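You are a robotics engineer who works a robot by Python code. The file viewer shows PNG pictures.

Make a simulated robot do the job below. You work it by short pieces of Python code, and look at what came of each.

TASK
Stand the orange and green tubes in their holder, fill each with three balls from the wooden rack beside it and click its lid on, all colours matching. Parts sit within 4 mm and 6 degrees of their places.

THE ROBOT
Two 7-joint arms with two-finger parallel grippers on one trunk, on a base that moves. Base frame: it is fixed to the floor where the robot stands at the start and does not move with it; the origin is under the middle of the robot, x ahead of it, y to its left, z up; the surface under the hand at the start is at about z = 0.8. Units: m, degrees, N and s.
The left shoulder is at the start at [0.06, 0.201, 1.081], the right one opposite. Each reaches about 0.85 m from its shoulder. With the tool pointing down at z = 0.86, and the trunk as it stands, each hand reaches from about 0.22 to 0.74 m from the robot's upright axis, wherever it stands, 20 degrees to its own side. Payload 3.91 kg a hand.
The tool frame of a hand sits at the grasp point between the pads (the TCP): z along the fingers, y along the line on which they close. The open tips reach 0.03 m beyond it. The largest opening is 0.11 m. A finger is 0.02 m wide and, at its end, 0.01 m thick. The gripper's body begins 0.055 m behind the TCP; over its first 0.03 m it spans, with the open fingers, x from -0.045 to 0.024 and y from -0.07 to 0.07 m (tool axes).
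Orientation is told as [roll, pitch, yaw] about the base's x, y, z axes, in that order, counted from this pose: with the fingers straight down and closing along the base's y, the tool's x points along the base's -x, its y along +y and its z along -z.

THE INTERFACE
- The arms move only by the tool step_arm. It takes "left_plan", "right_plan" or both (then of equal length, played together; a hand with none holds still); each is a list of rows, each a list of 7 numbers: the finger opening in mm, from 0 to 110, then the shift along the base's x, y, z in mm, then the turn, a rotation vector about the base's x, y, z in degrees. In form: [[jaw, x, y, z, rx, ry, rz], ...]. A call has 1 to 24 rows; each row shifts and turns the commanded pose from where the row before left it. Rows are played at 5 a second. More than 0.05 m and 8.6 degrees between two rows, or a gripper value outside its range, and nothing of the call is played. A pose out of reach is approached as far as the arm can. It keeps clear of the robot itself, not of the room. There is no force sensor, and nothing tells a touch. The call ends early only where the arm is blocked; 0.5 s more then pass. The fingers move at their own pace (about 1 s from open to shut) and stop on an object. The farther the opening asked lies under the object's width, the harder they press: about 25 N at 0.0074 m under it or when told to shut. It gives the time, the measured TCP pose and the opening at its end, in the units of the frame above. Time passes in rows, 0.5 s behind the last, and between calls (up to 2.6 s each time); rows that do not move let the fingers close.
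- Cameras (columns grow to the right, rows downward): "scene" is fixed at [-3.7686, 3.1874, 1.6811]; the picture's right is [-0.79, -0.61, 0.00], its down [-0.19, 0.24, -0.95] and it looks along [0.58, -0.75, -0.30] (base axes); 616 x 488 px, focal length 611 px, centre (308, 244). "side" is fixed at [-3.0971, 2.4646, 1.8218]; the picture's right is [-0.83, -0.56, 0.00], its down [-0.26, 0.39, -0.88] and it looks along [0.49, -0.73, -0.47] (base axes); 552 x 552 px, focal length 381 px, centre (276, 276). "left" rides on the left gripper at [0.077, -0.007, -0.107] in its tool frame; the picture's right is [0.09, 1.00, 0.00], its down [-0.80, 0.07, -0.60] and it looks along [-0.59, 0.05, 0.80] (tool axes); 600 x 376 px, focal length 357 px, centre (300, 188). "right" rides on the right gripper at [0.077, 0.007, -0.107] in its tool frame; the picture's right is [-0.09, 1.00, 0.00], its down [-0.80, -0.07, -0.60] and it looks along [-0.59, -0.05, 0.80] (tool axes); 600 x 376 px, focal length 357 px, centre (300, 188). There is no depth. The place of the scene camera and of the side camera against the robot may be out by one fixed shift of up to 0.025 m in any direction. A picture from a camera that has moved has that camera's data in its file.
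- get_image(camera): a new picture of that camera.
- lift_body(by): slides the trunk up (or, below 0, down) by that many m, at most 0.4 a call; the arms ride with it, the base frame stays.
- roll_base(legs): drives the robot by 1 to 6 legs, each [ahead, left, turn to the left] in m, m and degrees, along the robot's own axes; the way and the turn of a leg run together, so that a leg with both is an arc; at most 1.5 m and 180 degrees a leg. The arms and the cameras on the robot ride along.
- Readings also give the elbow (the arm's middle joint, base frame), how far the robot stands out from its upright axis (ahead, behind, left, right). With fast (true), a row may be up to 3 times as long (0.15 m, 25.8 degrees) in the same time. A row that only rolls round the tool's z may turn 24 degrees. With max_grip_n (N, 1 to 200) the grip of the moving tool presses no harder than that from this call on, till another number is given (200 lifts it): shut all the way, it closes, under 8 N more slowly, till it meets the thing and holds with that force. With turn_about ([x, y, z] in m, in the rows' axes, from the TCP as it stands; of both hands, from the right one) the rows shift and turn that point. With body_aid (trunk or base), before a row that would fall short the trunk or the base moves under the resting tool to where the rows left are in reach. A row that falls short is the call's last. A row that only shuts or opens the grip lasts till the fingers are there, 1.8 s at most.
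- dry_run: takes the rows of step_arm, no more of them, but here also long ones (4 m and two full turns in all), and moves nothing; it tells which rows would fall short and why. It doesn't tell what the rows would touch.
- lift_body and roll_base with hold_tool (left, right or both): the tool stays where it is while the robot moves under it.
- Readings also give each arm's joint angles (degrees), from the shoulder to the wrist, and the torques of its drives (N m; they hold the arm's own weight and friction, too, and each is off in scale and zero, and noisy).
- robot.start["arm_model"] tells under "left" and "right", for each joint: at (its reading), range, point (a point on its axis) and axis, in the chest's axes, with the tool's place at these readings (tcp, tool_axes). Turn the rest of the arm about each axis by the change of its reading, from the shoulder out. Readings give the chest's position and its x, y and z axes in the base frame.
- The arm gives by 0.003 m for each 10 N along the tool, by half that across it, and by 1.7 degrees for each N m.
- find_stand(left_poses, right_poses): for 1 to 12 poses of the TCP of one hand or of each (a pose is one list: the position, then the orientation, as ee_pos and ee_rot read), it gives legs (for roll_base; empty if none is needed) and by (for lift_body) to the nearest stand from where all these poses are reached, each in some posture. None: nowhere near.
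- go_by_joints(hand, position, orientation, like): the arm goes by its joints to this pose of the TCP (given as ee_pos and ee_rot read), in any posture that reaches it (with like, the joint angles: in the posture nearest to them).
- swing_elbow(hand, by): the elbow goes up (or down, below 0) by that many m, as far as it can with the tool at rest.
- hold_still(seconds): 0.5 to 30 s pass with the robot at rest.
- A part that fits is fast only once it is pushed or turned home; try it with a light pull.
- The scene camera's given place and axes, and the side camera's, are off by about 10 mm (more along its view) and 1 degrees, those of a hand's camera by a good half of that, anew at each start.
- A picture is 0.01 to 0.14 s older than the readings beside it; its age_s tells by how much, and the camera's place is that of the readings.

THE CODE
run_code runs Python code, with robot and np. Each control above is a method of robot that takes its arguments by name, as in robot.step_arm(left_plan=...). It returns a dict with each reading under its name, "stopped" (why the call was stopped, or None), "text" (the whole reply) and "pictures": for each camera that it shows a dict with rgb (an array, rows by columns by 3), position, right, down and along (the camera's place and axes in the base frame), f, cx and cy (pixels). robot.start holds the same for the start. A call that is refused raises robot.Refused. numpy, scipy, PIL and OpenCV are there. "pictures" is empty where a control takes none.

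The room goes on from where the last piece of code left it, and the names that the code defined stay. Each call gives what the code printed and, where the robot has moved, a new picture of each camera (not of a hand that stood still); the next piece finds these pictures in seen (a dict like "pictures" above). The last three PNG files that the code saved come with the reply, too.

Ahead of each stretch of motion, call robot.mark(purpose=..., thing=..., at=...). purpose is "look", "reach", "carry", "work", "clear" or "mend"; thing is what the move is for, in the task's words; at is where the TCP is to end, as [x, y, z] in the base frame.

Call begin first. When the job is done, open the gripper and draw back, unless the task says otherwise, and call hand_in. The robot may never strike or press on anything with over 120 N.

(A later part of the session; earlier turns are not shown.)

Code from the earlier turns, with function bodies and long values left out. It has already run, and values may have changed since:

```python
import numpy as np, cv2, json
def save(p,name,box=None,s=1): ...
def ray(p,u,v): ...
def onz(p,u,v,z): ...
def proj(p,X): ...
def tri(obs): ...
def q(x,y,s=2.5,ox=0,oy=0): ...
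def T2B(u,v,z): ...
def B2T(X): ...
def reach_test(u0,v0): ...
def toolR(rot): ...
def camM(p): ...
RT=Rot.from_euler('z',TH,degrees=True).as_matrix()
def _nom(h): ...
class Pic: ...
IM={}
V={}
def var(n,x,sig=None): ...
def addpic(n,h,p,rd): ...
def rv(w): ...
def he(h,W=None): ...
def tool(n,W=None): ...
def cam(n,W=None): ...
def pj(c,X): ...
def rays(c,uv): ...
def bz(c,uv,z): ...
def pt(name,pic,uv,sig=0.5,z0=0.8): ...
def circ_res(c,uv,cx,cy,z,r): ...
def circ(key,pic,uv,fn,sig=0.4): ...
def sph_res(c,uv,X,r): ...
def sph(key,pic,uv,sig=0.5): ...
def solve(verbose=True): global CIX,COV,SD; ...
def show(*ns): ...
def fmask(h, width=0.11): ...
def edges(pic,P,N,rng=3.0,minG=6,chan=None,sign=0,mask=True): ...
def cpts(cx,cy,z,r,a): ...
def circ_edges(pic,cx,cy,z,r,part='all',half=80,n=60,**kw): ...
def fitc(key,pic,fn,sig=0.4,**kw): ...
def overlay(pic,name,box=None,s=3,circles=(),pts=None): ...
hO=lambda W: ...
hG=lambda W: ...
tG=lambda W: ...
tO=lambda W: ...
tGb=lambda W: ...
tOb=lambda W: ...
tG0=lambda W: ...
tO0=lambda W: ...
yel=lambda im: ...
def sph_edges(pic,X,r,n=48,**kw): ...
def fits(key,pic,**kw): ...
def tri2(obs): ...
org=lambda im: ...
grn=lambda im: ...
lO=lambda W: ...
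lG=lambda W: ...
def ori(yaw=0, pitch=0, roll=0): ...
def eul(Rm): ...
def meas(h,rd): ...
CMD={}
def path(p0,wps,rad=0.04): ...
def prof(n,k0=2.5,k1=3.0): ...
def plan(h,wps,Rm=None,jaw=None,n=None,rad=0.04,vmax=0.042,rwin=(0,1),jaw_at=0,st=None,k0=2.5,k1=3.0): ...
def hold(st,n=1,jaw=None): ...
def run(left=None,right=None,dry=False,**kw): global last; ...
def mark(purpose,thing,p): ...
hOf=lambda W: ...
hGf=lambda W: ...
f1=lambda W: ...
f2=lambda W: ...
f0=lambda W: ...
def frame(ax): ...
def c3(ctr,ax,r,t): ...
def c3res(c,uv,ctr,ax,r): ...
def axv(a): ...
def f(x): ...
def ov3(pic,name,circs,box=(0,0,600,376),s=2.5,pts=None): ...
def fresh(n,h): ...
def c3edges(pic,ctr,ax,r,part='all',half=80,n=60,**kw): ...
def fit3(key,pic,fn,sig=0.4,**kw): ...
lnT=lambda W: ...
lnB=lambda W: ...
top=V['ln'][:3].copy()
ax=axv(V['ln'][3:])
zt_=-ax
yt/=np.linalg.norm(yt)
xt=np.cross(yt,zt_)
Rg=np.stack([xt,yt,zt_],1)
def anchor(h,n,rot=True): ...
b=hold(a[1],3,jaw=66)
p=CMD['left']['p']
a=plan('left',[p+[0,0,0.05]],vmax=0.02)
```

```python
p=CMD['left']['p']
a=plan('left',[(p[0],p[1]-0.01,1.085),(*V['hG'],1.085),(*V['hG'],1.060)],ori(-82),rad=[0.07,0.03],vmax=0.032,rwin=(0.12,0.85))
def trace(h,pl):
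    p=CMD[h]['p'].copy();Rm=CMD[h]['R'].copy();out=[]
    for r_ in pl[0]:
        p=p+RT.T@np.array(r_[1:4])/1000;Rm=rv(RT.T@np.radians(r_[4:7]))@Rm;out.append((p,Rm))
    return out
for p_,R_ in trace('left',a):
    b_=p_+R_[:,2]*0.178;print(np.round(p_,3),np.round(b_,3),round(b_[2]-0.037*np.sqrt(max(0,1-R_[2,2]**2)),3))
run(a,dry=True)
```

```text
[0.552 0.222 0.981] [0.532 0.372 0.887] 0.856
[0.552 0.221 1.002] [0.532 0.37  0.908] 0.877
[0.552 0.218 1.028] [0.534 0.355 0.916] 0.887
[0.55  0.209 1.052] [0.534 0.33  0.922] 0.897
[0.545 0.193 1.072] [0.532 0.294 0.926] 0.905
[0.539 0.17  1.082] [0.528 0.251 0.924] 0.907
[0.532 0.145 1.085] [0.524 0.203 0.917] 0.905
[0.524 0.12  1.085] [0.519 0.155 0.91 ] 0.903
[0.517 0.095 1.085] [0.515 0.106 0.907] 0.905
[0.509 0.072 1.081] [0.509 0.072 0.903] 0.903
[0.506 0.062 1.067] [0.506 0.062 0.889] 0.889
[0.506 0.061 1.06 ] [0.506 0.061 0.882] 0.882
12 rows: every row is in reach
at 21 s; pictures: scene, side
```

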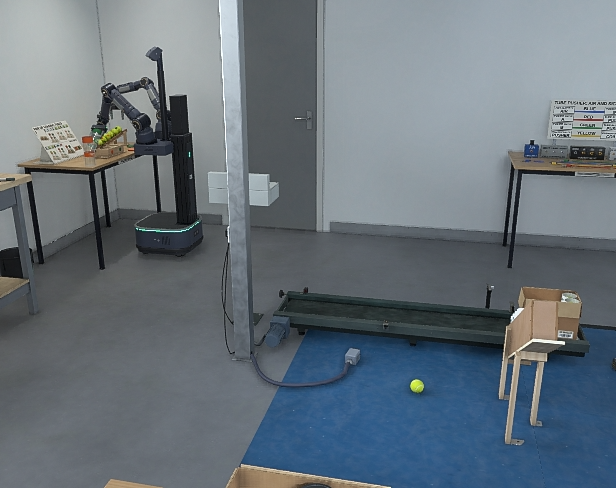

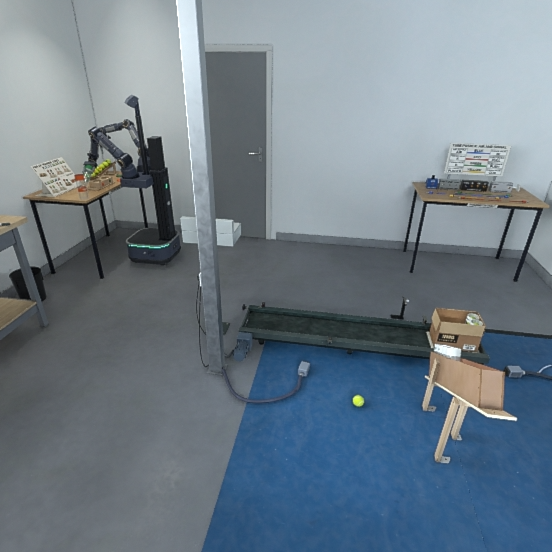

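```python
mark('carry','green tube',[*V['hG'],0.988])
r=run(a)
```

```text
left 12 rows; cmd [ 506.3   61.1 1060. ] err [ 0.1  2.6 -2.2] rot [  0.   0. -82.] grip 0.0733 q [-15.2, 24.5, 19.0, 103.0, -26.6, 67.7, -35.7] tau [-3.11, -10.43, 3.02, -5.75, 0.1, 0.07, 0.07]
t 24.2 stopped None chest [0.1007, 0.0454, 1.0812]
at 24 s; pictures: scene, left, side
```

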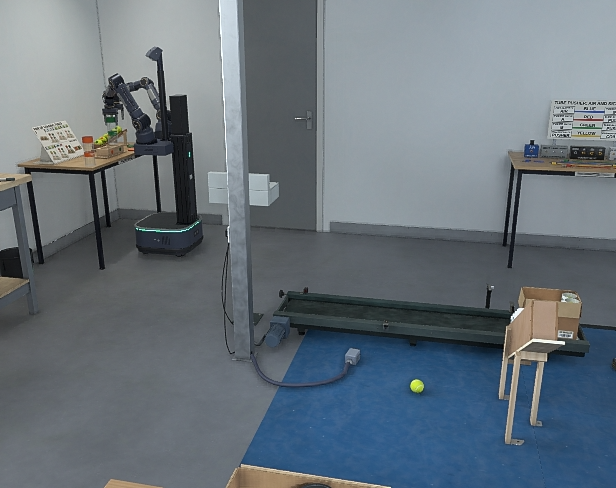

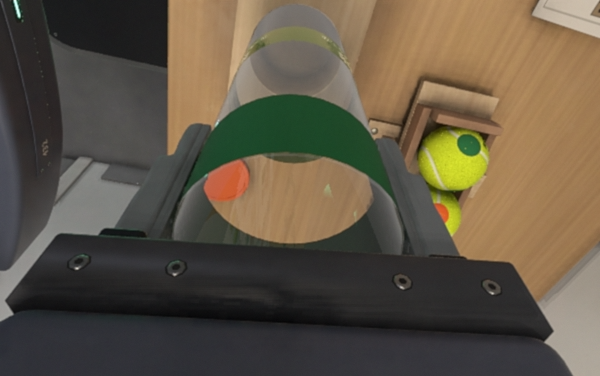

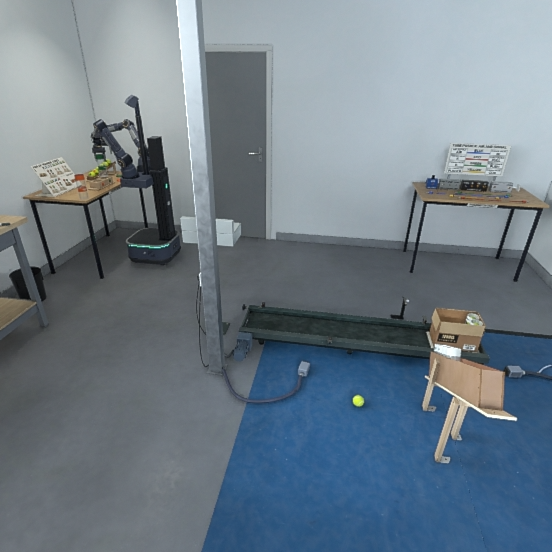

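```python
fresh('L7','left')
def held(pic,key,d=0.0):
    # tube held in the hand: params in tool frame: rim centre (3), axis slopes (2)
    def f(W):
        Rm,t=tool(pic,W);x=W[key];ax=Rm@(-axv(x[3:]));return t+Rm@x[:3],ax
    return f
def heldfit(pic,key,chan):
    if key not in V: var(key,[0,0,-0.032,0,0],[.003,.0004,.004,.03,.003])
    hf=held(pic,key)
    fT=lambda W:(*hf(W),W['tube'][1])
    def fB(W): c_,a_=hf(W);return c_-a_*(W['tube'][0]-W['zb'][0]),a_,W['tube'][1]
    def f0(W): c_,a_=hf(W);return c_-a_*(W['tube'][0]-W['zt'][0]),a_,W['r0'][0]
    for g_ in(5,3,1.5):
        n=(fit3(key+'T',pic,fT,part='near',half=45,chan=chan,sign=1,rng=g_),fit3(key+'B',pic,fB,part='near',half=55,chan=chan,sign=-1,rng=g_),fit3(key+'0',pic,f0,part='near',half=70,rng=min(g_,3),minG=2.5))
        solve(False)
    print(n);return fT,fB,f0
fT,fB,f0=heldfit('L7','inG',grn)
show('inG');print(fT(V),f0(V),V['hG'])
overlay('L7','a.png',(200,0,400,120),8,[hG(V),hGf(V)]);save(IM['L7'].rgb,'b.png',(200,0,400,120),8)
overlay('L7','c.png',(150,0,600,260),3.5,[hG(V),lO(V)],[V[k] for k in('rs1','rs2','re1','re2','card','hc4','hs4')])
```

```text
(22, 26, 30)
inG [ -0.9   0.1 -33.5   6.6  -3.5] +- [0.5 0.2 0.9 2.1 1.3]
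(array([0.5074, 0.0624, 1.0915]), array([ 0.0045, -0.0069,  1.    ]), np.float64(0.03731105690311465)) (array([0.5064, 0.0639, 0.8817]), array([ 0.0045, -0.0069,  1.    ]), np.float64(0.036867792213160534)) [0.5063 0.0612]
at 24 s; pictures: a.png, b.png, c.png
```

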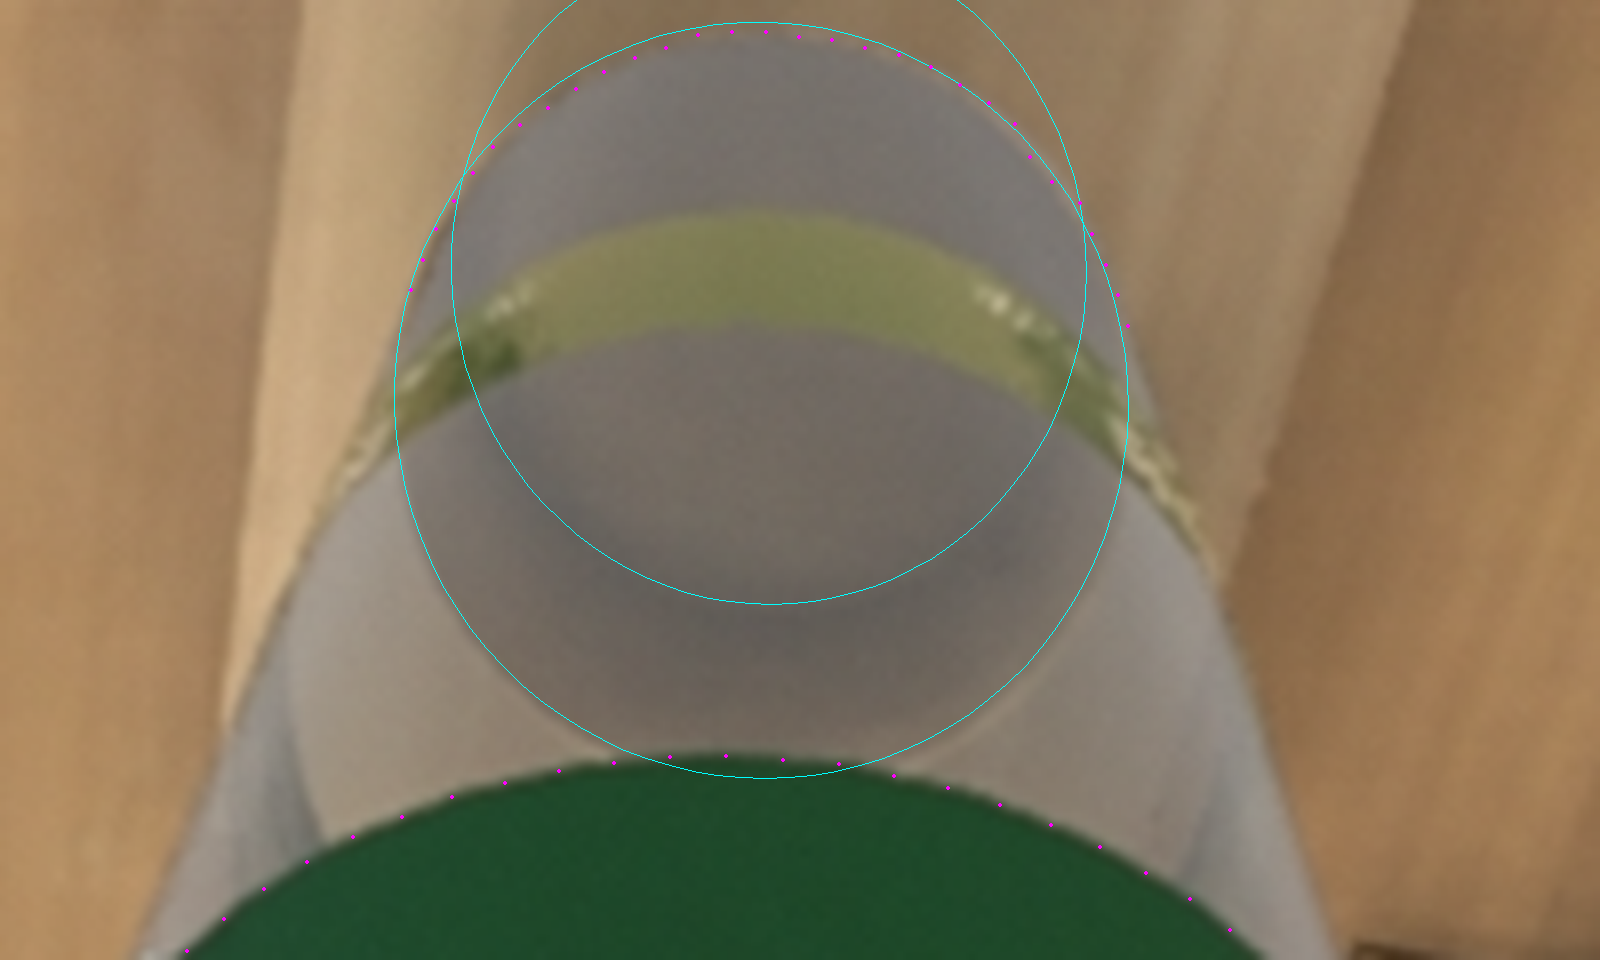

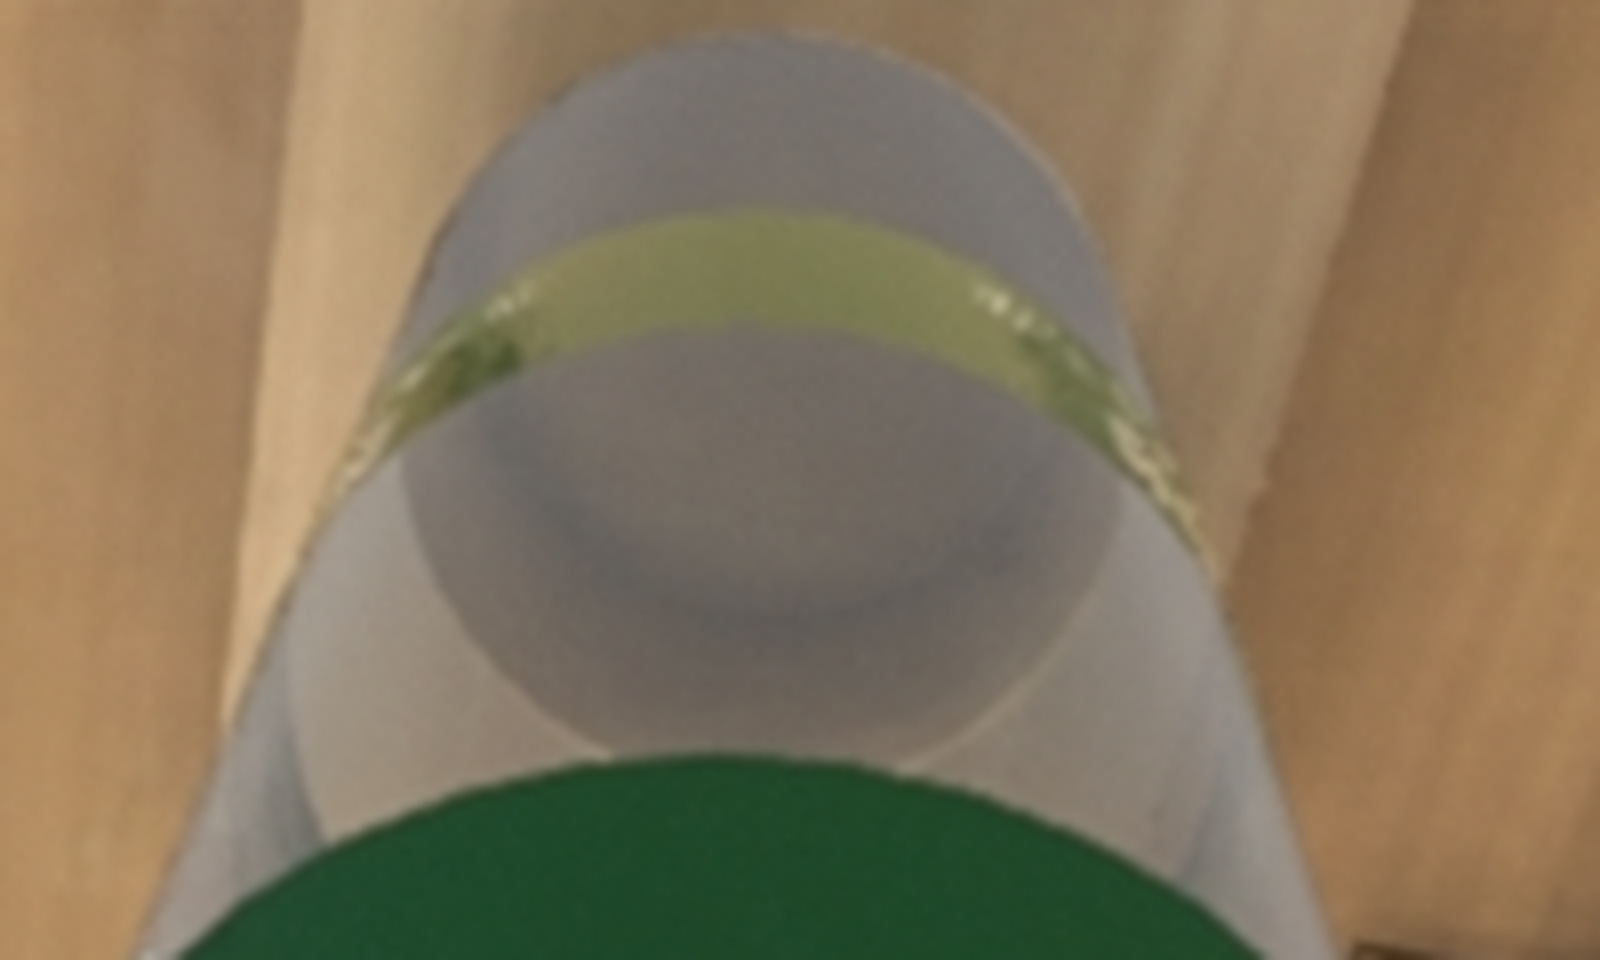

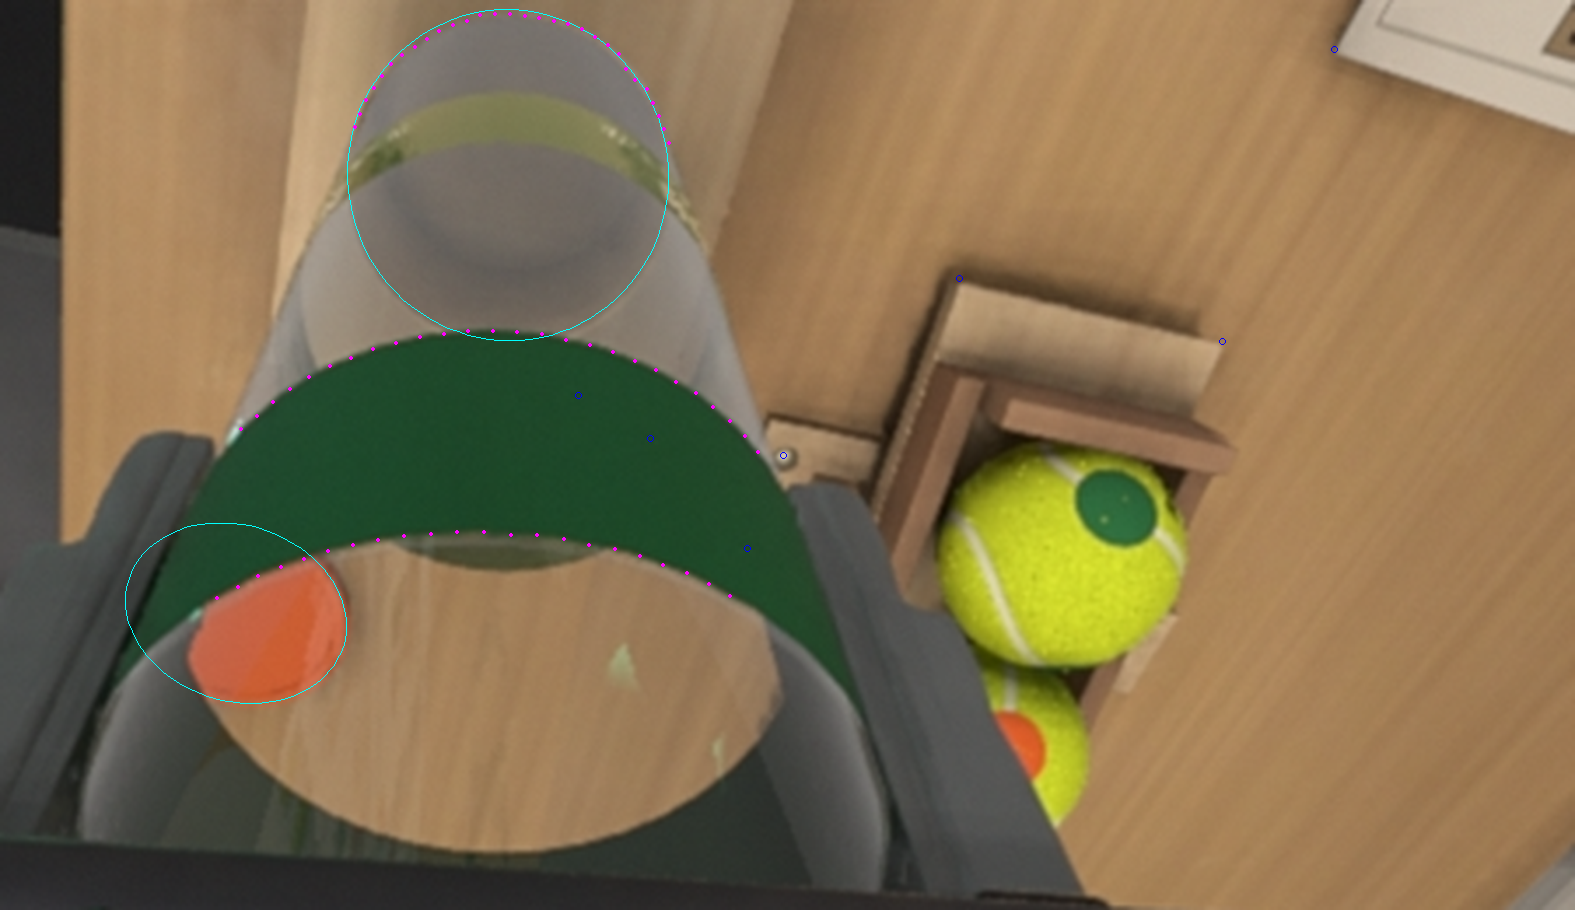

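```python
for n,a_ in dict(rs2=(785,458),re1=(957,282),re2=(1222,343),card=(1335,51)).items(): pt(n,'L7',q(*a_,3.5,150,0),0.6)
for g_ in(2,1.5):
    print(fitc('hG','L7',hG,part=list(np.r_[np.linspace(-175,-125,12),np.linspace(-50,0,12)]),rng=g_,minG=2));solve()
show('inG','hG','hole','dL7');print(fT(V),f0(V),V['hG'])
Rm,t=tool('L7');print(t,eul(Rm))
overlay('L7','a.png',(230,0,360,110),10,[hG(V)])
```

```text
23
large residuals [(('b2', 'R0'), 1.5), (('hGf', 'R1'), 1.7)]
22
large residuals [(('b2', 'R0'), 1.5), (('hGf', 'R1'), 1.7)]
inG [ -0.8   0.1 -33.6   6.7  -3.5] +- [0.5 0.2 0.9 2.1 1.2]
hG [506.2  61. ] +- [0.4 0.3]
hole [868.5  38.1] +- [0.7 0.1]
dL7 [-0.3  0.4 -0.2  0.6 -0.1 -0.6] +- [0.4 0.5 0.5 1.6 1.5 1.5]
(array([0.507 , 0.0629, 1.0915]), array([ 0.0044, -0.0077,  1.    ]), np.float64(0.03731365777832377)) (array([0.5061, 0.0645, 0.8815]), array([ 0.0044, -0.0077,  1.    ]), np.float64(0.036887478118171)) [0.5062 0.061 ]
[0.5068 0.0638 1.0578] [  0.0084   0.0887 -82.0729]
at 24 s; pictures: a.png
```

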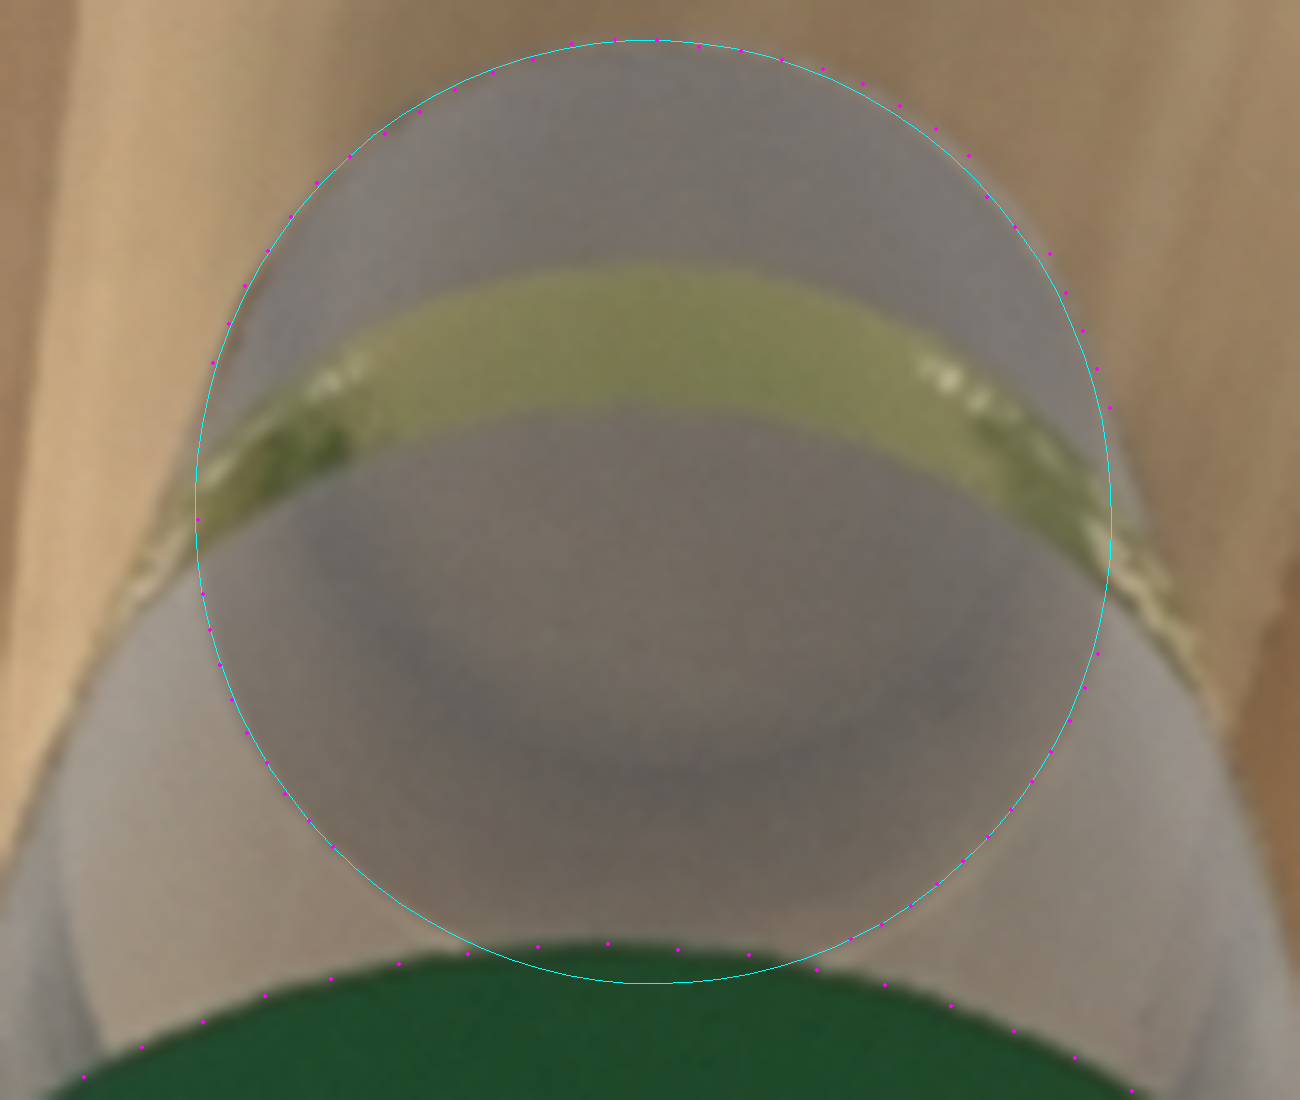

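```python
def place_pose(pic,key,xy,zfoot):
    Rm,t=tool(pic);x=V[key];ax=Rm@(-axv(x[3:]));w=np.cross(ax,[0,0,1.]);Rn=rv(w)@Rm
    return np.array([*xy,zfoot+V['tube'][0]-V['zt'][0]])-Rn@x[:3],Rn
anchor('left','L7')
p1,Rn=place_pose('L7','inG',V['hG'],0.875);p2,_=place_pose('L7','inG',V['hG'],0.859)
print(p1,p2,eul(Rn))
a=plan('left',[p1],Rn,n=2);b=plan('left',[p2],st=a[1],n=3,k0=1,k1=1)
r=run((a[0]+b[0],b[1]))
```

```text
[0.5062 0.0616 1.0513] [0.5062 0.0616 1.0353] [  0.1982  -0.3811 -82.0734]
left 5 rows; cmd [ 506.2   61.6 1035.3] err [-1.3 -1.3  0.8] rot [  0.4  -0.3 -82.1] grip 0.0733 q [-15.1, 26.0, 18.3, 105.5, -28.1, 63.3, -34.2] tau [-3.37, -10.39, 2.85, -5.48, -0.04, -0.1, 0.1]
t 25.5 stopped None chest [0.1008, 0.0453, 1.0812]
at 26 s; pictures: scene, left, side
```

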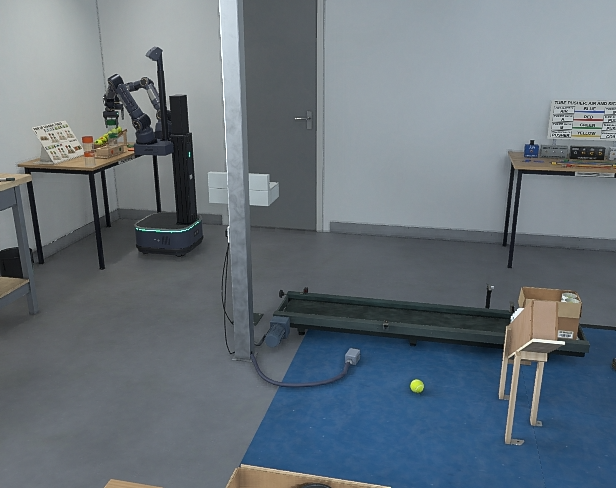

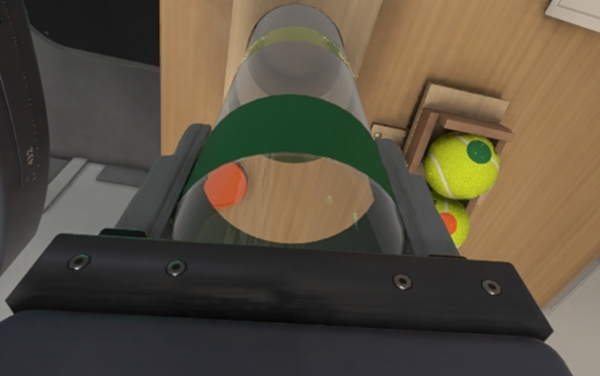

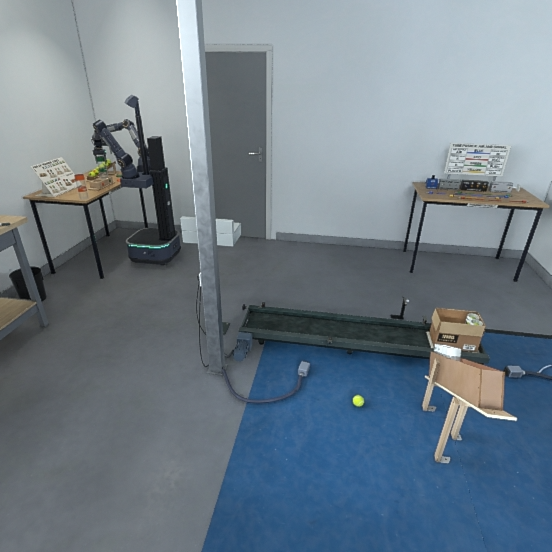

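```python
show('zf','zt','hp2','hp4')
p=CMD['left']['p']
a=plan('left',[p+[0,0,(V['zf'][0]-0.003)-0.859]],vmax=0.015,k0=1.5,k1=3)
r=run(a)
```

```text
zf [811.4] +- [0.8]
zt [798.] +- [1.4]
hp2 [560.2 272.7 807.9] +- [0.8 0.6 2.2]
hp4 [560.8 -26.3 810.2] +- [0.5 0.5 1.2]
left 5 rows; cmd [506.2  61.6 984.7] err [-2.4  0.1  1.9] rot [  0.5  -0.5 -82.1] grip 0.0733 q [-13.0, 30.9, 17.8, 109.6, -32.8, 55.2, -30.7] tau [-3.44, -10.38, 2.54, -3.6, -0.12, 0.09, 0.1]
t 26.8 stopped None chest [0.1008, 0.0453, 1.0817]
at 27 s; pictures: scene, left, side
```

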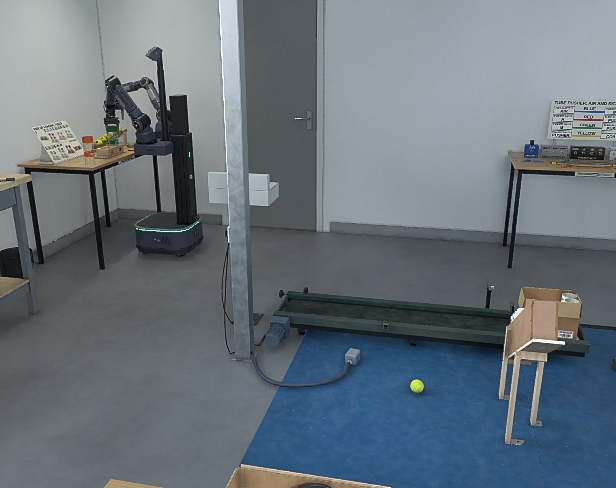

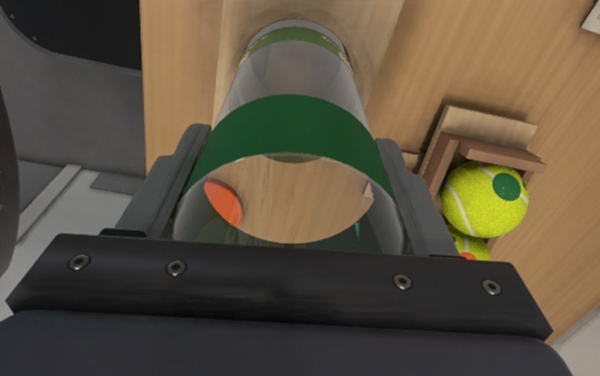

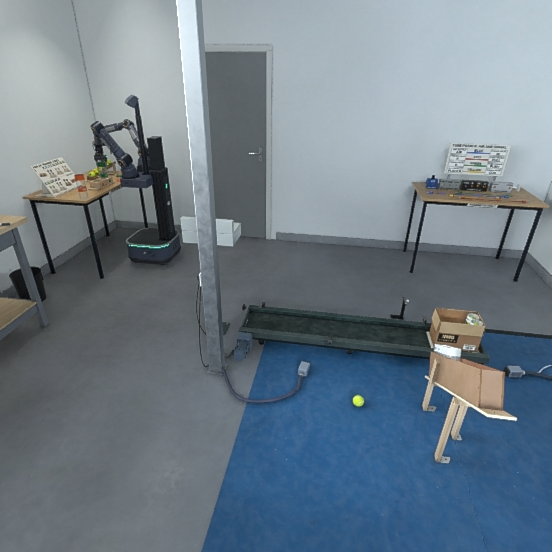

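```python
p=CMD['left']['p']
mark('clear','green tube',[p[0],p[1],1.06])
r=run(hold(CMD['left'],1,jaw=104))
assert r['left_grip_width']>0.095
g=np.array([*V['tO'],1.058])
a=plan('left',[(p[0],p[1],1.10),(g[0],g[1],1.10),g],ori(-82),rad=[0.045,0.05])
for p_,R_ in trace('left',a): print(np.round(p_,3))
mark('reach','orange tube',[*V['tO'],0.976])
r=run(a)
```

```text
left 1 rows; cmd [506.2  61.6 984.7] err [-2.7 -0.4  0.5] rot [  0.5  -0.5 -82. ] grip 0.1036 q [-13.0, 31.0, 17.7, 109.7, -32.9, 55.0, -30.6] tau [-3.89, -11.52, 2.9, -4.74, 0.02, -0.07, 0.04]
t 27.8 stopped None chest [0.1008, 0.0453, 1.0816]
[0.506 0.062 0.997]
[0.506 0.062 1.029]
[0.506 0.063 1.068]
[0.502 0.086 1.097]
[0.497 0.125 1.1  ]
[0.491 0.164 1.1  ]
[0.485 0.203 1.1  ]
[0.479 0.242 1.1  ]
[0.473 0.281 1.1  ]
[0.467 0.32  1.1  ]
[0.461 0.359 1.1  ]
[0.455 0.398 1.1  ]
[0.449 0.437 1.1  ]
[0.443 0.476 1.1  ]
[0.438 0.512 1.091]
[0.436 0.526 1.068]
[0.436 0.527 1.058]
left 17 rows; cmd [ 435.7  527.3 1058. ] err [-1.3  0.3  2.1] rot [  0.3  -0.2 -82.1] grip 0.1036 q [31.7, 8.6, -12.7, 90.9, -13.0, 66.9, -122.7] tau [-2.6, -11.44, 1.8, -5.87, -0.05, 0.04, 0.13]
t 32.3 stopped None chest [0.1023, 0.0472, 1.0818]
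at 32 s; pictures: scene, left, side
```

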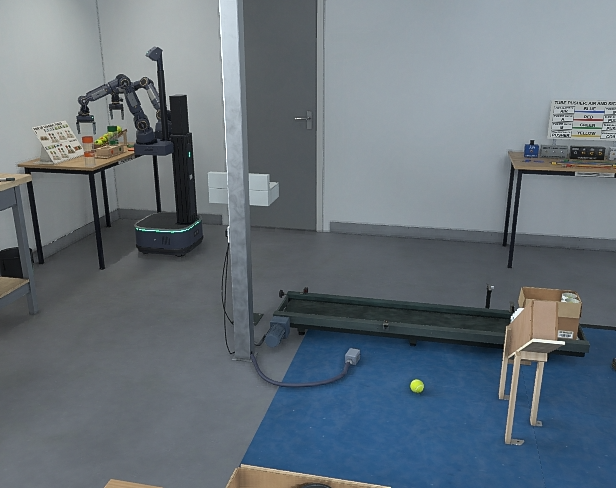

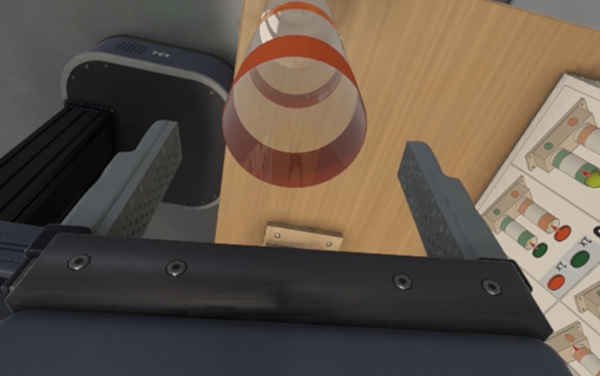

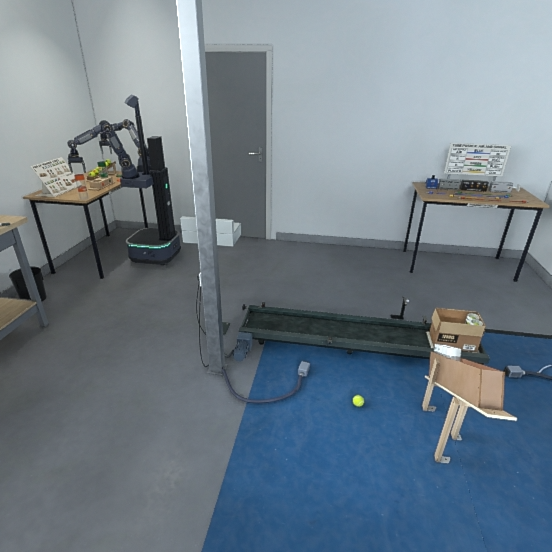

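```python
fresh('L8','left')
pt('hs1','L8',(276.8,235.8),0.7);pt('hs2','L8',(329,244.7),0.7)
for g_ in(4,2):
    print(fitc('tO','L8',tO,rng=g_),fitc('tOb','L8',tOb,part='near',half=65,chan=org,sign=-1,rng=g_));solve()
show('tO','tube','heleft','dL8');print(tool('L8')[1],eul(tool('L8')[0]))
overlay('L8','a.png',(200,0,400,260),4,[tO(V),tOb(V)],[V['hs1'],V['hs2']])
anchor('left','L8')
a=plan('left',[(*V['tO'],0.976)],ori(-82),vmax=0.025);b=hold(a[1],3,jaw=66)
r=run((a[0]+b[0],b[1]))
```

```text
59 30
large residuals [(('b2', 'R0'), 1.5), (('hGf', 'R1'), 1.7)]
58 30
large residuals [(('b2', 'R0'), 1.5), (('hGf', 'R1'), 1.7)]
tO [435.6 526.9] +- [0.4 0.4]
tube [1008.2   37.3] +- [0.7 0.1]
heleft [ 8.   4.1 -8.9  5.2 -0.8  0.5] +- [0.4 0.2 0.7 0.9 1.3 1.2]
dL8 [ 0.1  0.6 -0.2  1.  -0.3  0.6] +- [0.4 0.4 0.4 1.5 1.6 1.6]
[0.4345 0.5277 1.0592] [  0.3284  -0.1867 -82.0894]
left 9 rows; cmd [435.6 526.9 976. ] err [ 0.9 -1.8  0. ] rot [ -0.5   0.1 -81.6] grip 0.073 q [33.9, 15.8, -13.7, 97.2, -12.8, 53.5, -122.0] tau [-2.5, -12.29, 1.21, -5.36, -0.02, -0.05, 0.09]
t 35.2 stopped None chest [0.1024, 0.0473, 1.0818]
at 35 s; pictures: scene, left, side, a.png
```

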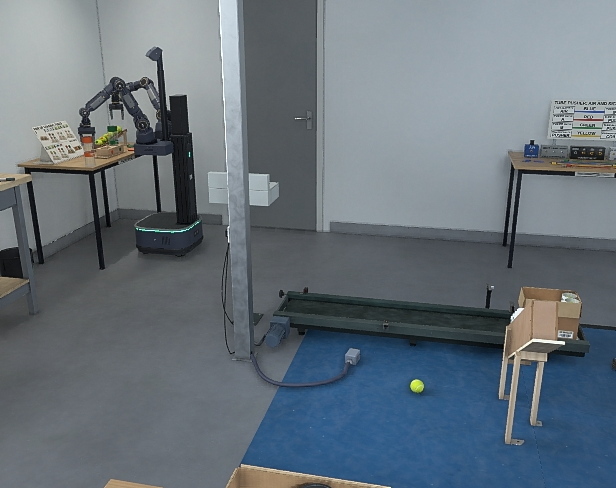

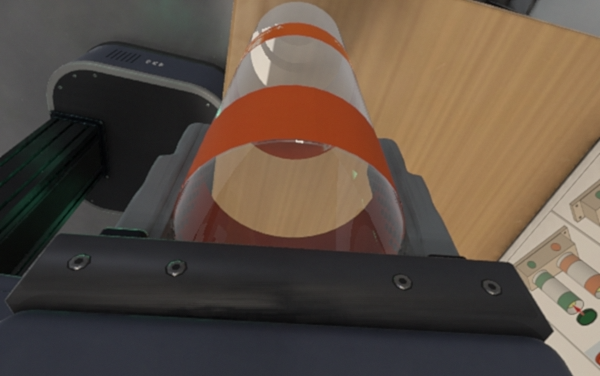

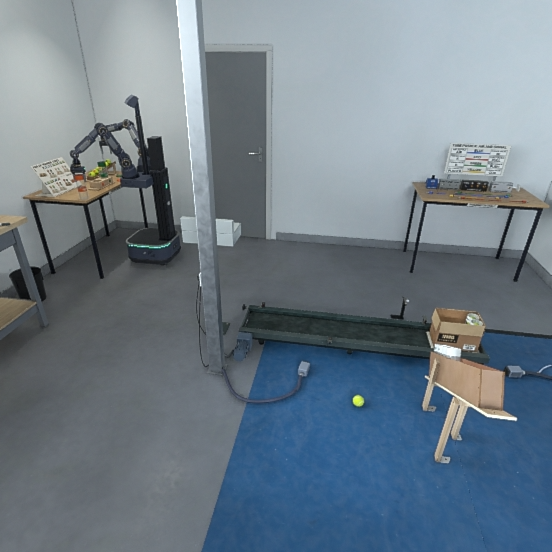

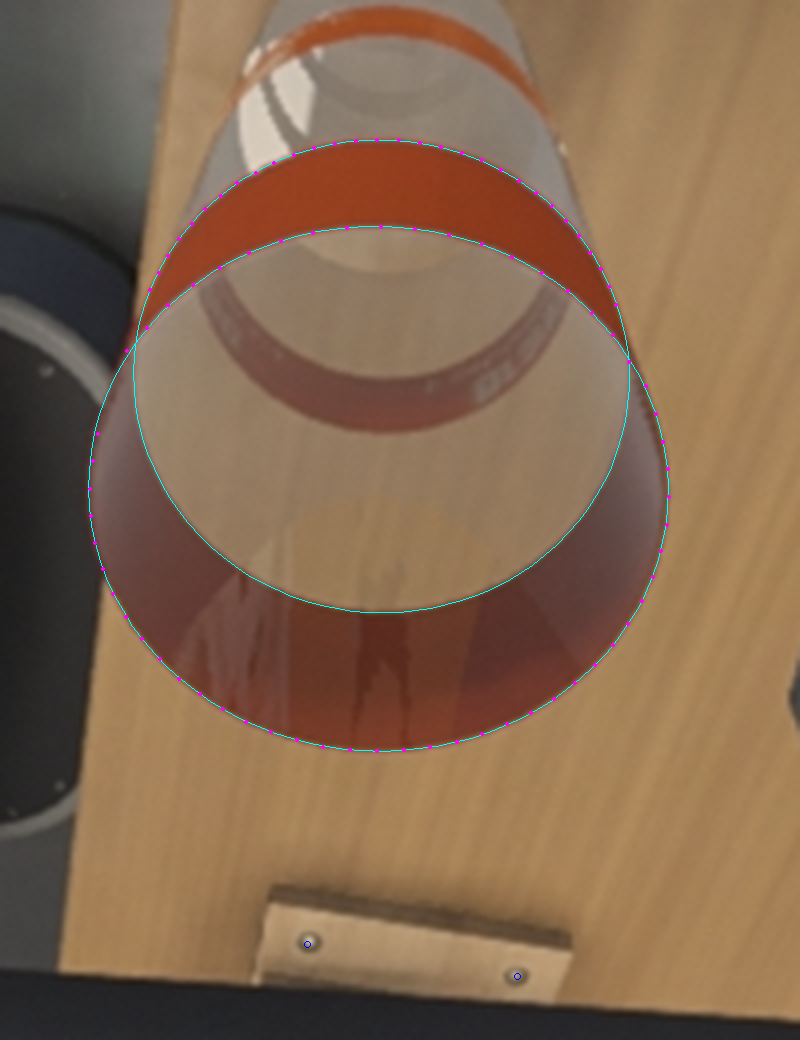

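```python
p=CMD['left']['p']
a=plan('left',[(p[0],p[1],1.09),(*V['hO'],1.09),(*V['hO'],1.060)],rad=[0.04,0.03],vmax=0.038)
mark('carry','orange tube',[*V['hO'],0.987])
r=run(a)
```

```text
left 15 rows; cmd [ 505.8  185.2 1060. ] err [ 1.3 -2.2  0.8] rot [ -0.5   0.1 -81.6] grip 0.073 q [-3.1, 13.8, 12.1, 107.5, -24.2, 66.9, -55.4] tau [-2.81, -9.04, 2.22, -5.63, -0.05, -0.07, 0.05]
t 39.2 stopped None chest [0.1028, 0.0468, 1.0818]
at 39 s; pictures: scene, left, side
```

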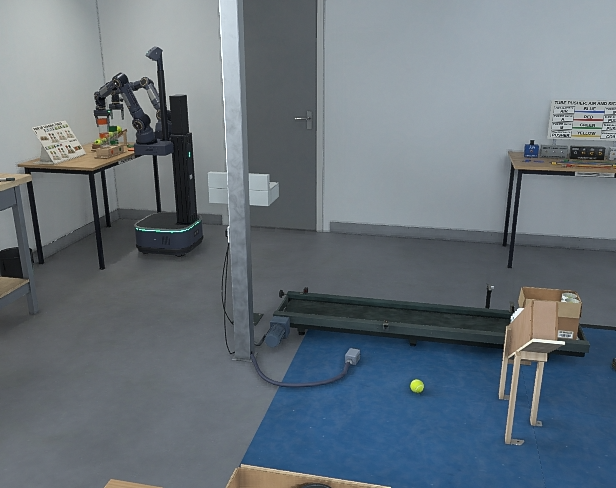

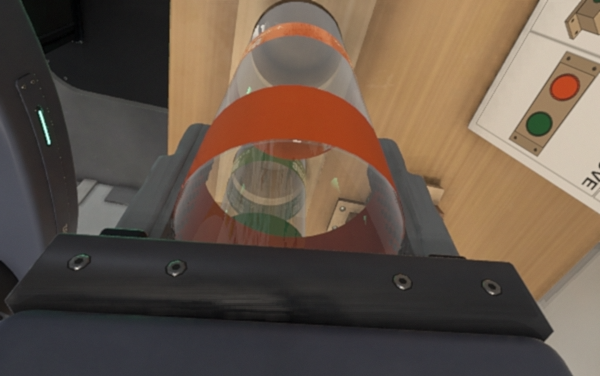

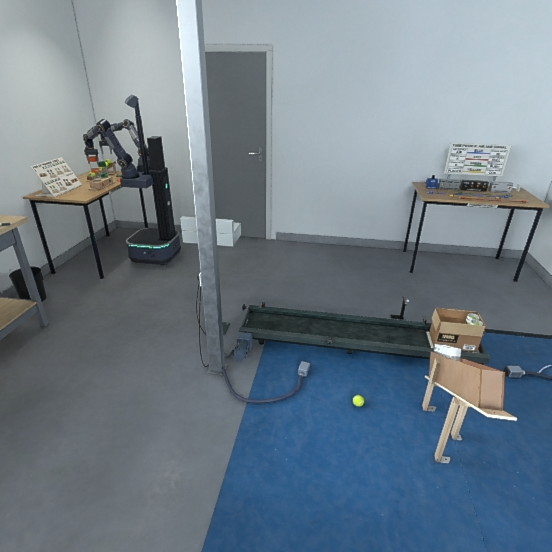

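```python
fresh('L9','left')
var('inO',[0.002,0,-0.0315,0,0],[.003,.0004,.003,.03,.003])
fT,fB,f0=heldfit('L9','inO',org)
show('inO');print(fT(V),f0(V),V['hO'])
overlay('L9','a.png',(230,0,360,110),10,[hO(V)]);save(IM['L9'].rgb,'b.png',(230,0,360,110),10)
overlay('L9','c.png',(200,60,520,260),5,[hG(V)],[V[k] for k in('rs1','rs2','re1','re2','card','hc4','hs4')])
```

```text
(21, 29, 17)
inO [  1.2   0.  -29.8  13.1   0.9] +- [0.4 0.1 0.9 2.2 1.2]
(array([0.5079, 0.1845, 1.0907]), array([ 0.0099, -0.0144,  0.9998]), np.float64(0.037262271621849606)) (array([0.5058, 0.1876, 0.8803]), array([ 0.0099, -0.0144,  0.9998]), np.float64(0.036813017774154216)) [0.5058 0.1851]
at 39 s; pictures: a.png, b.png, c.png
```

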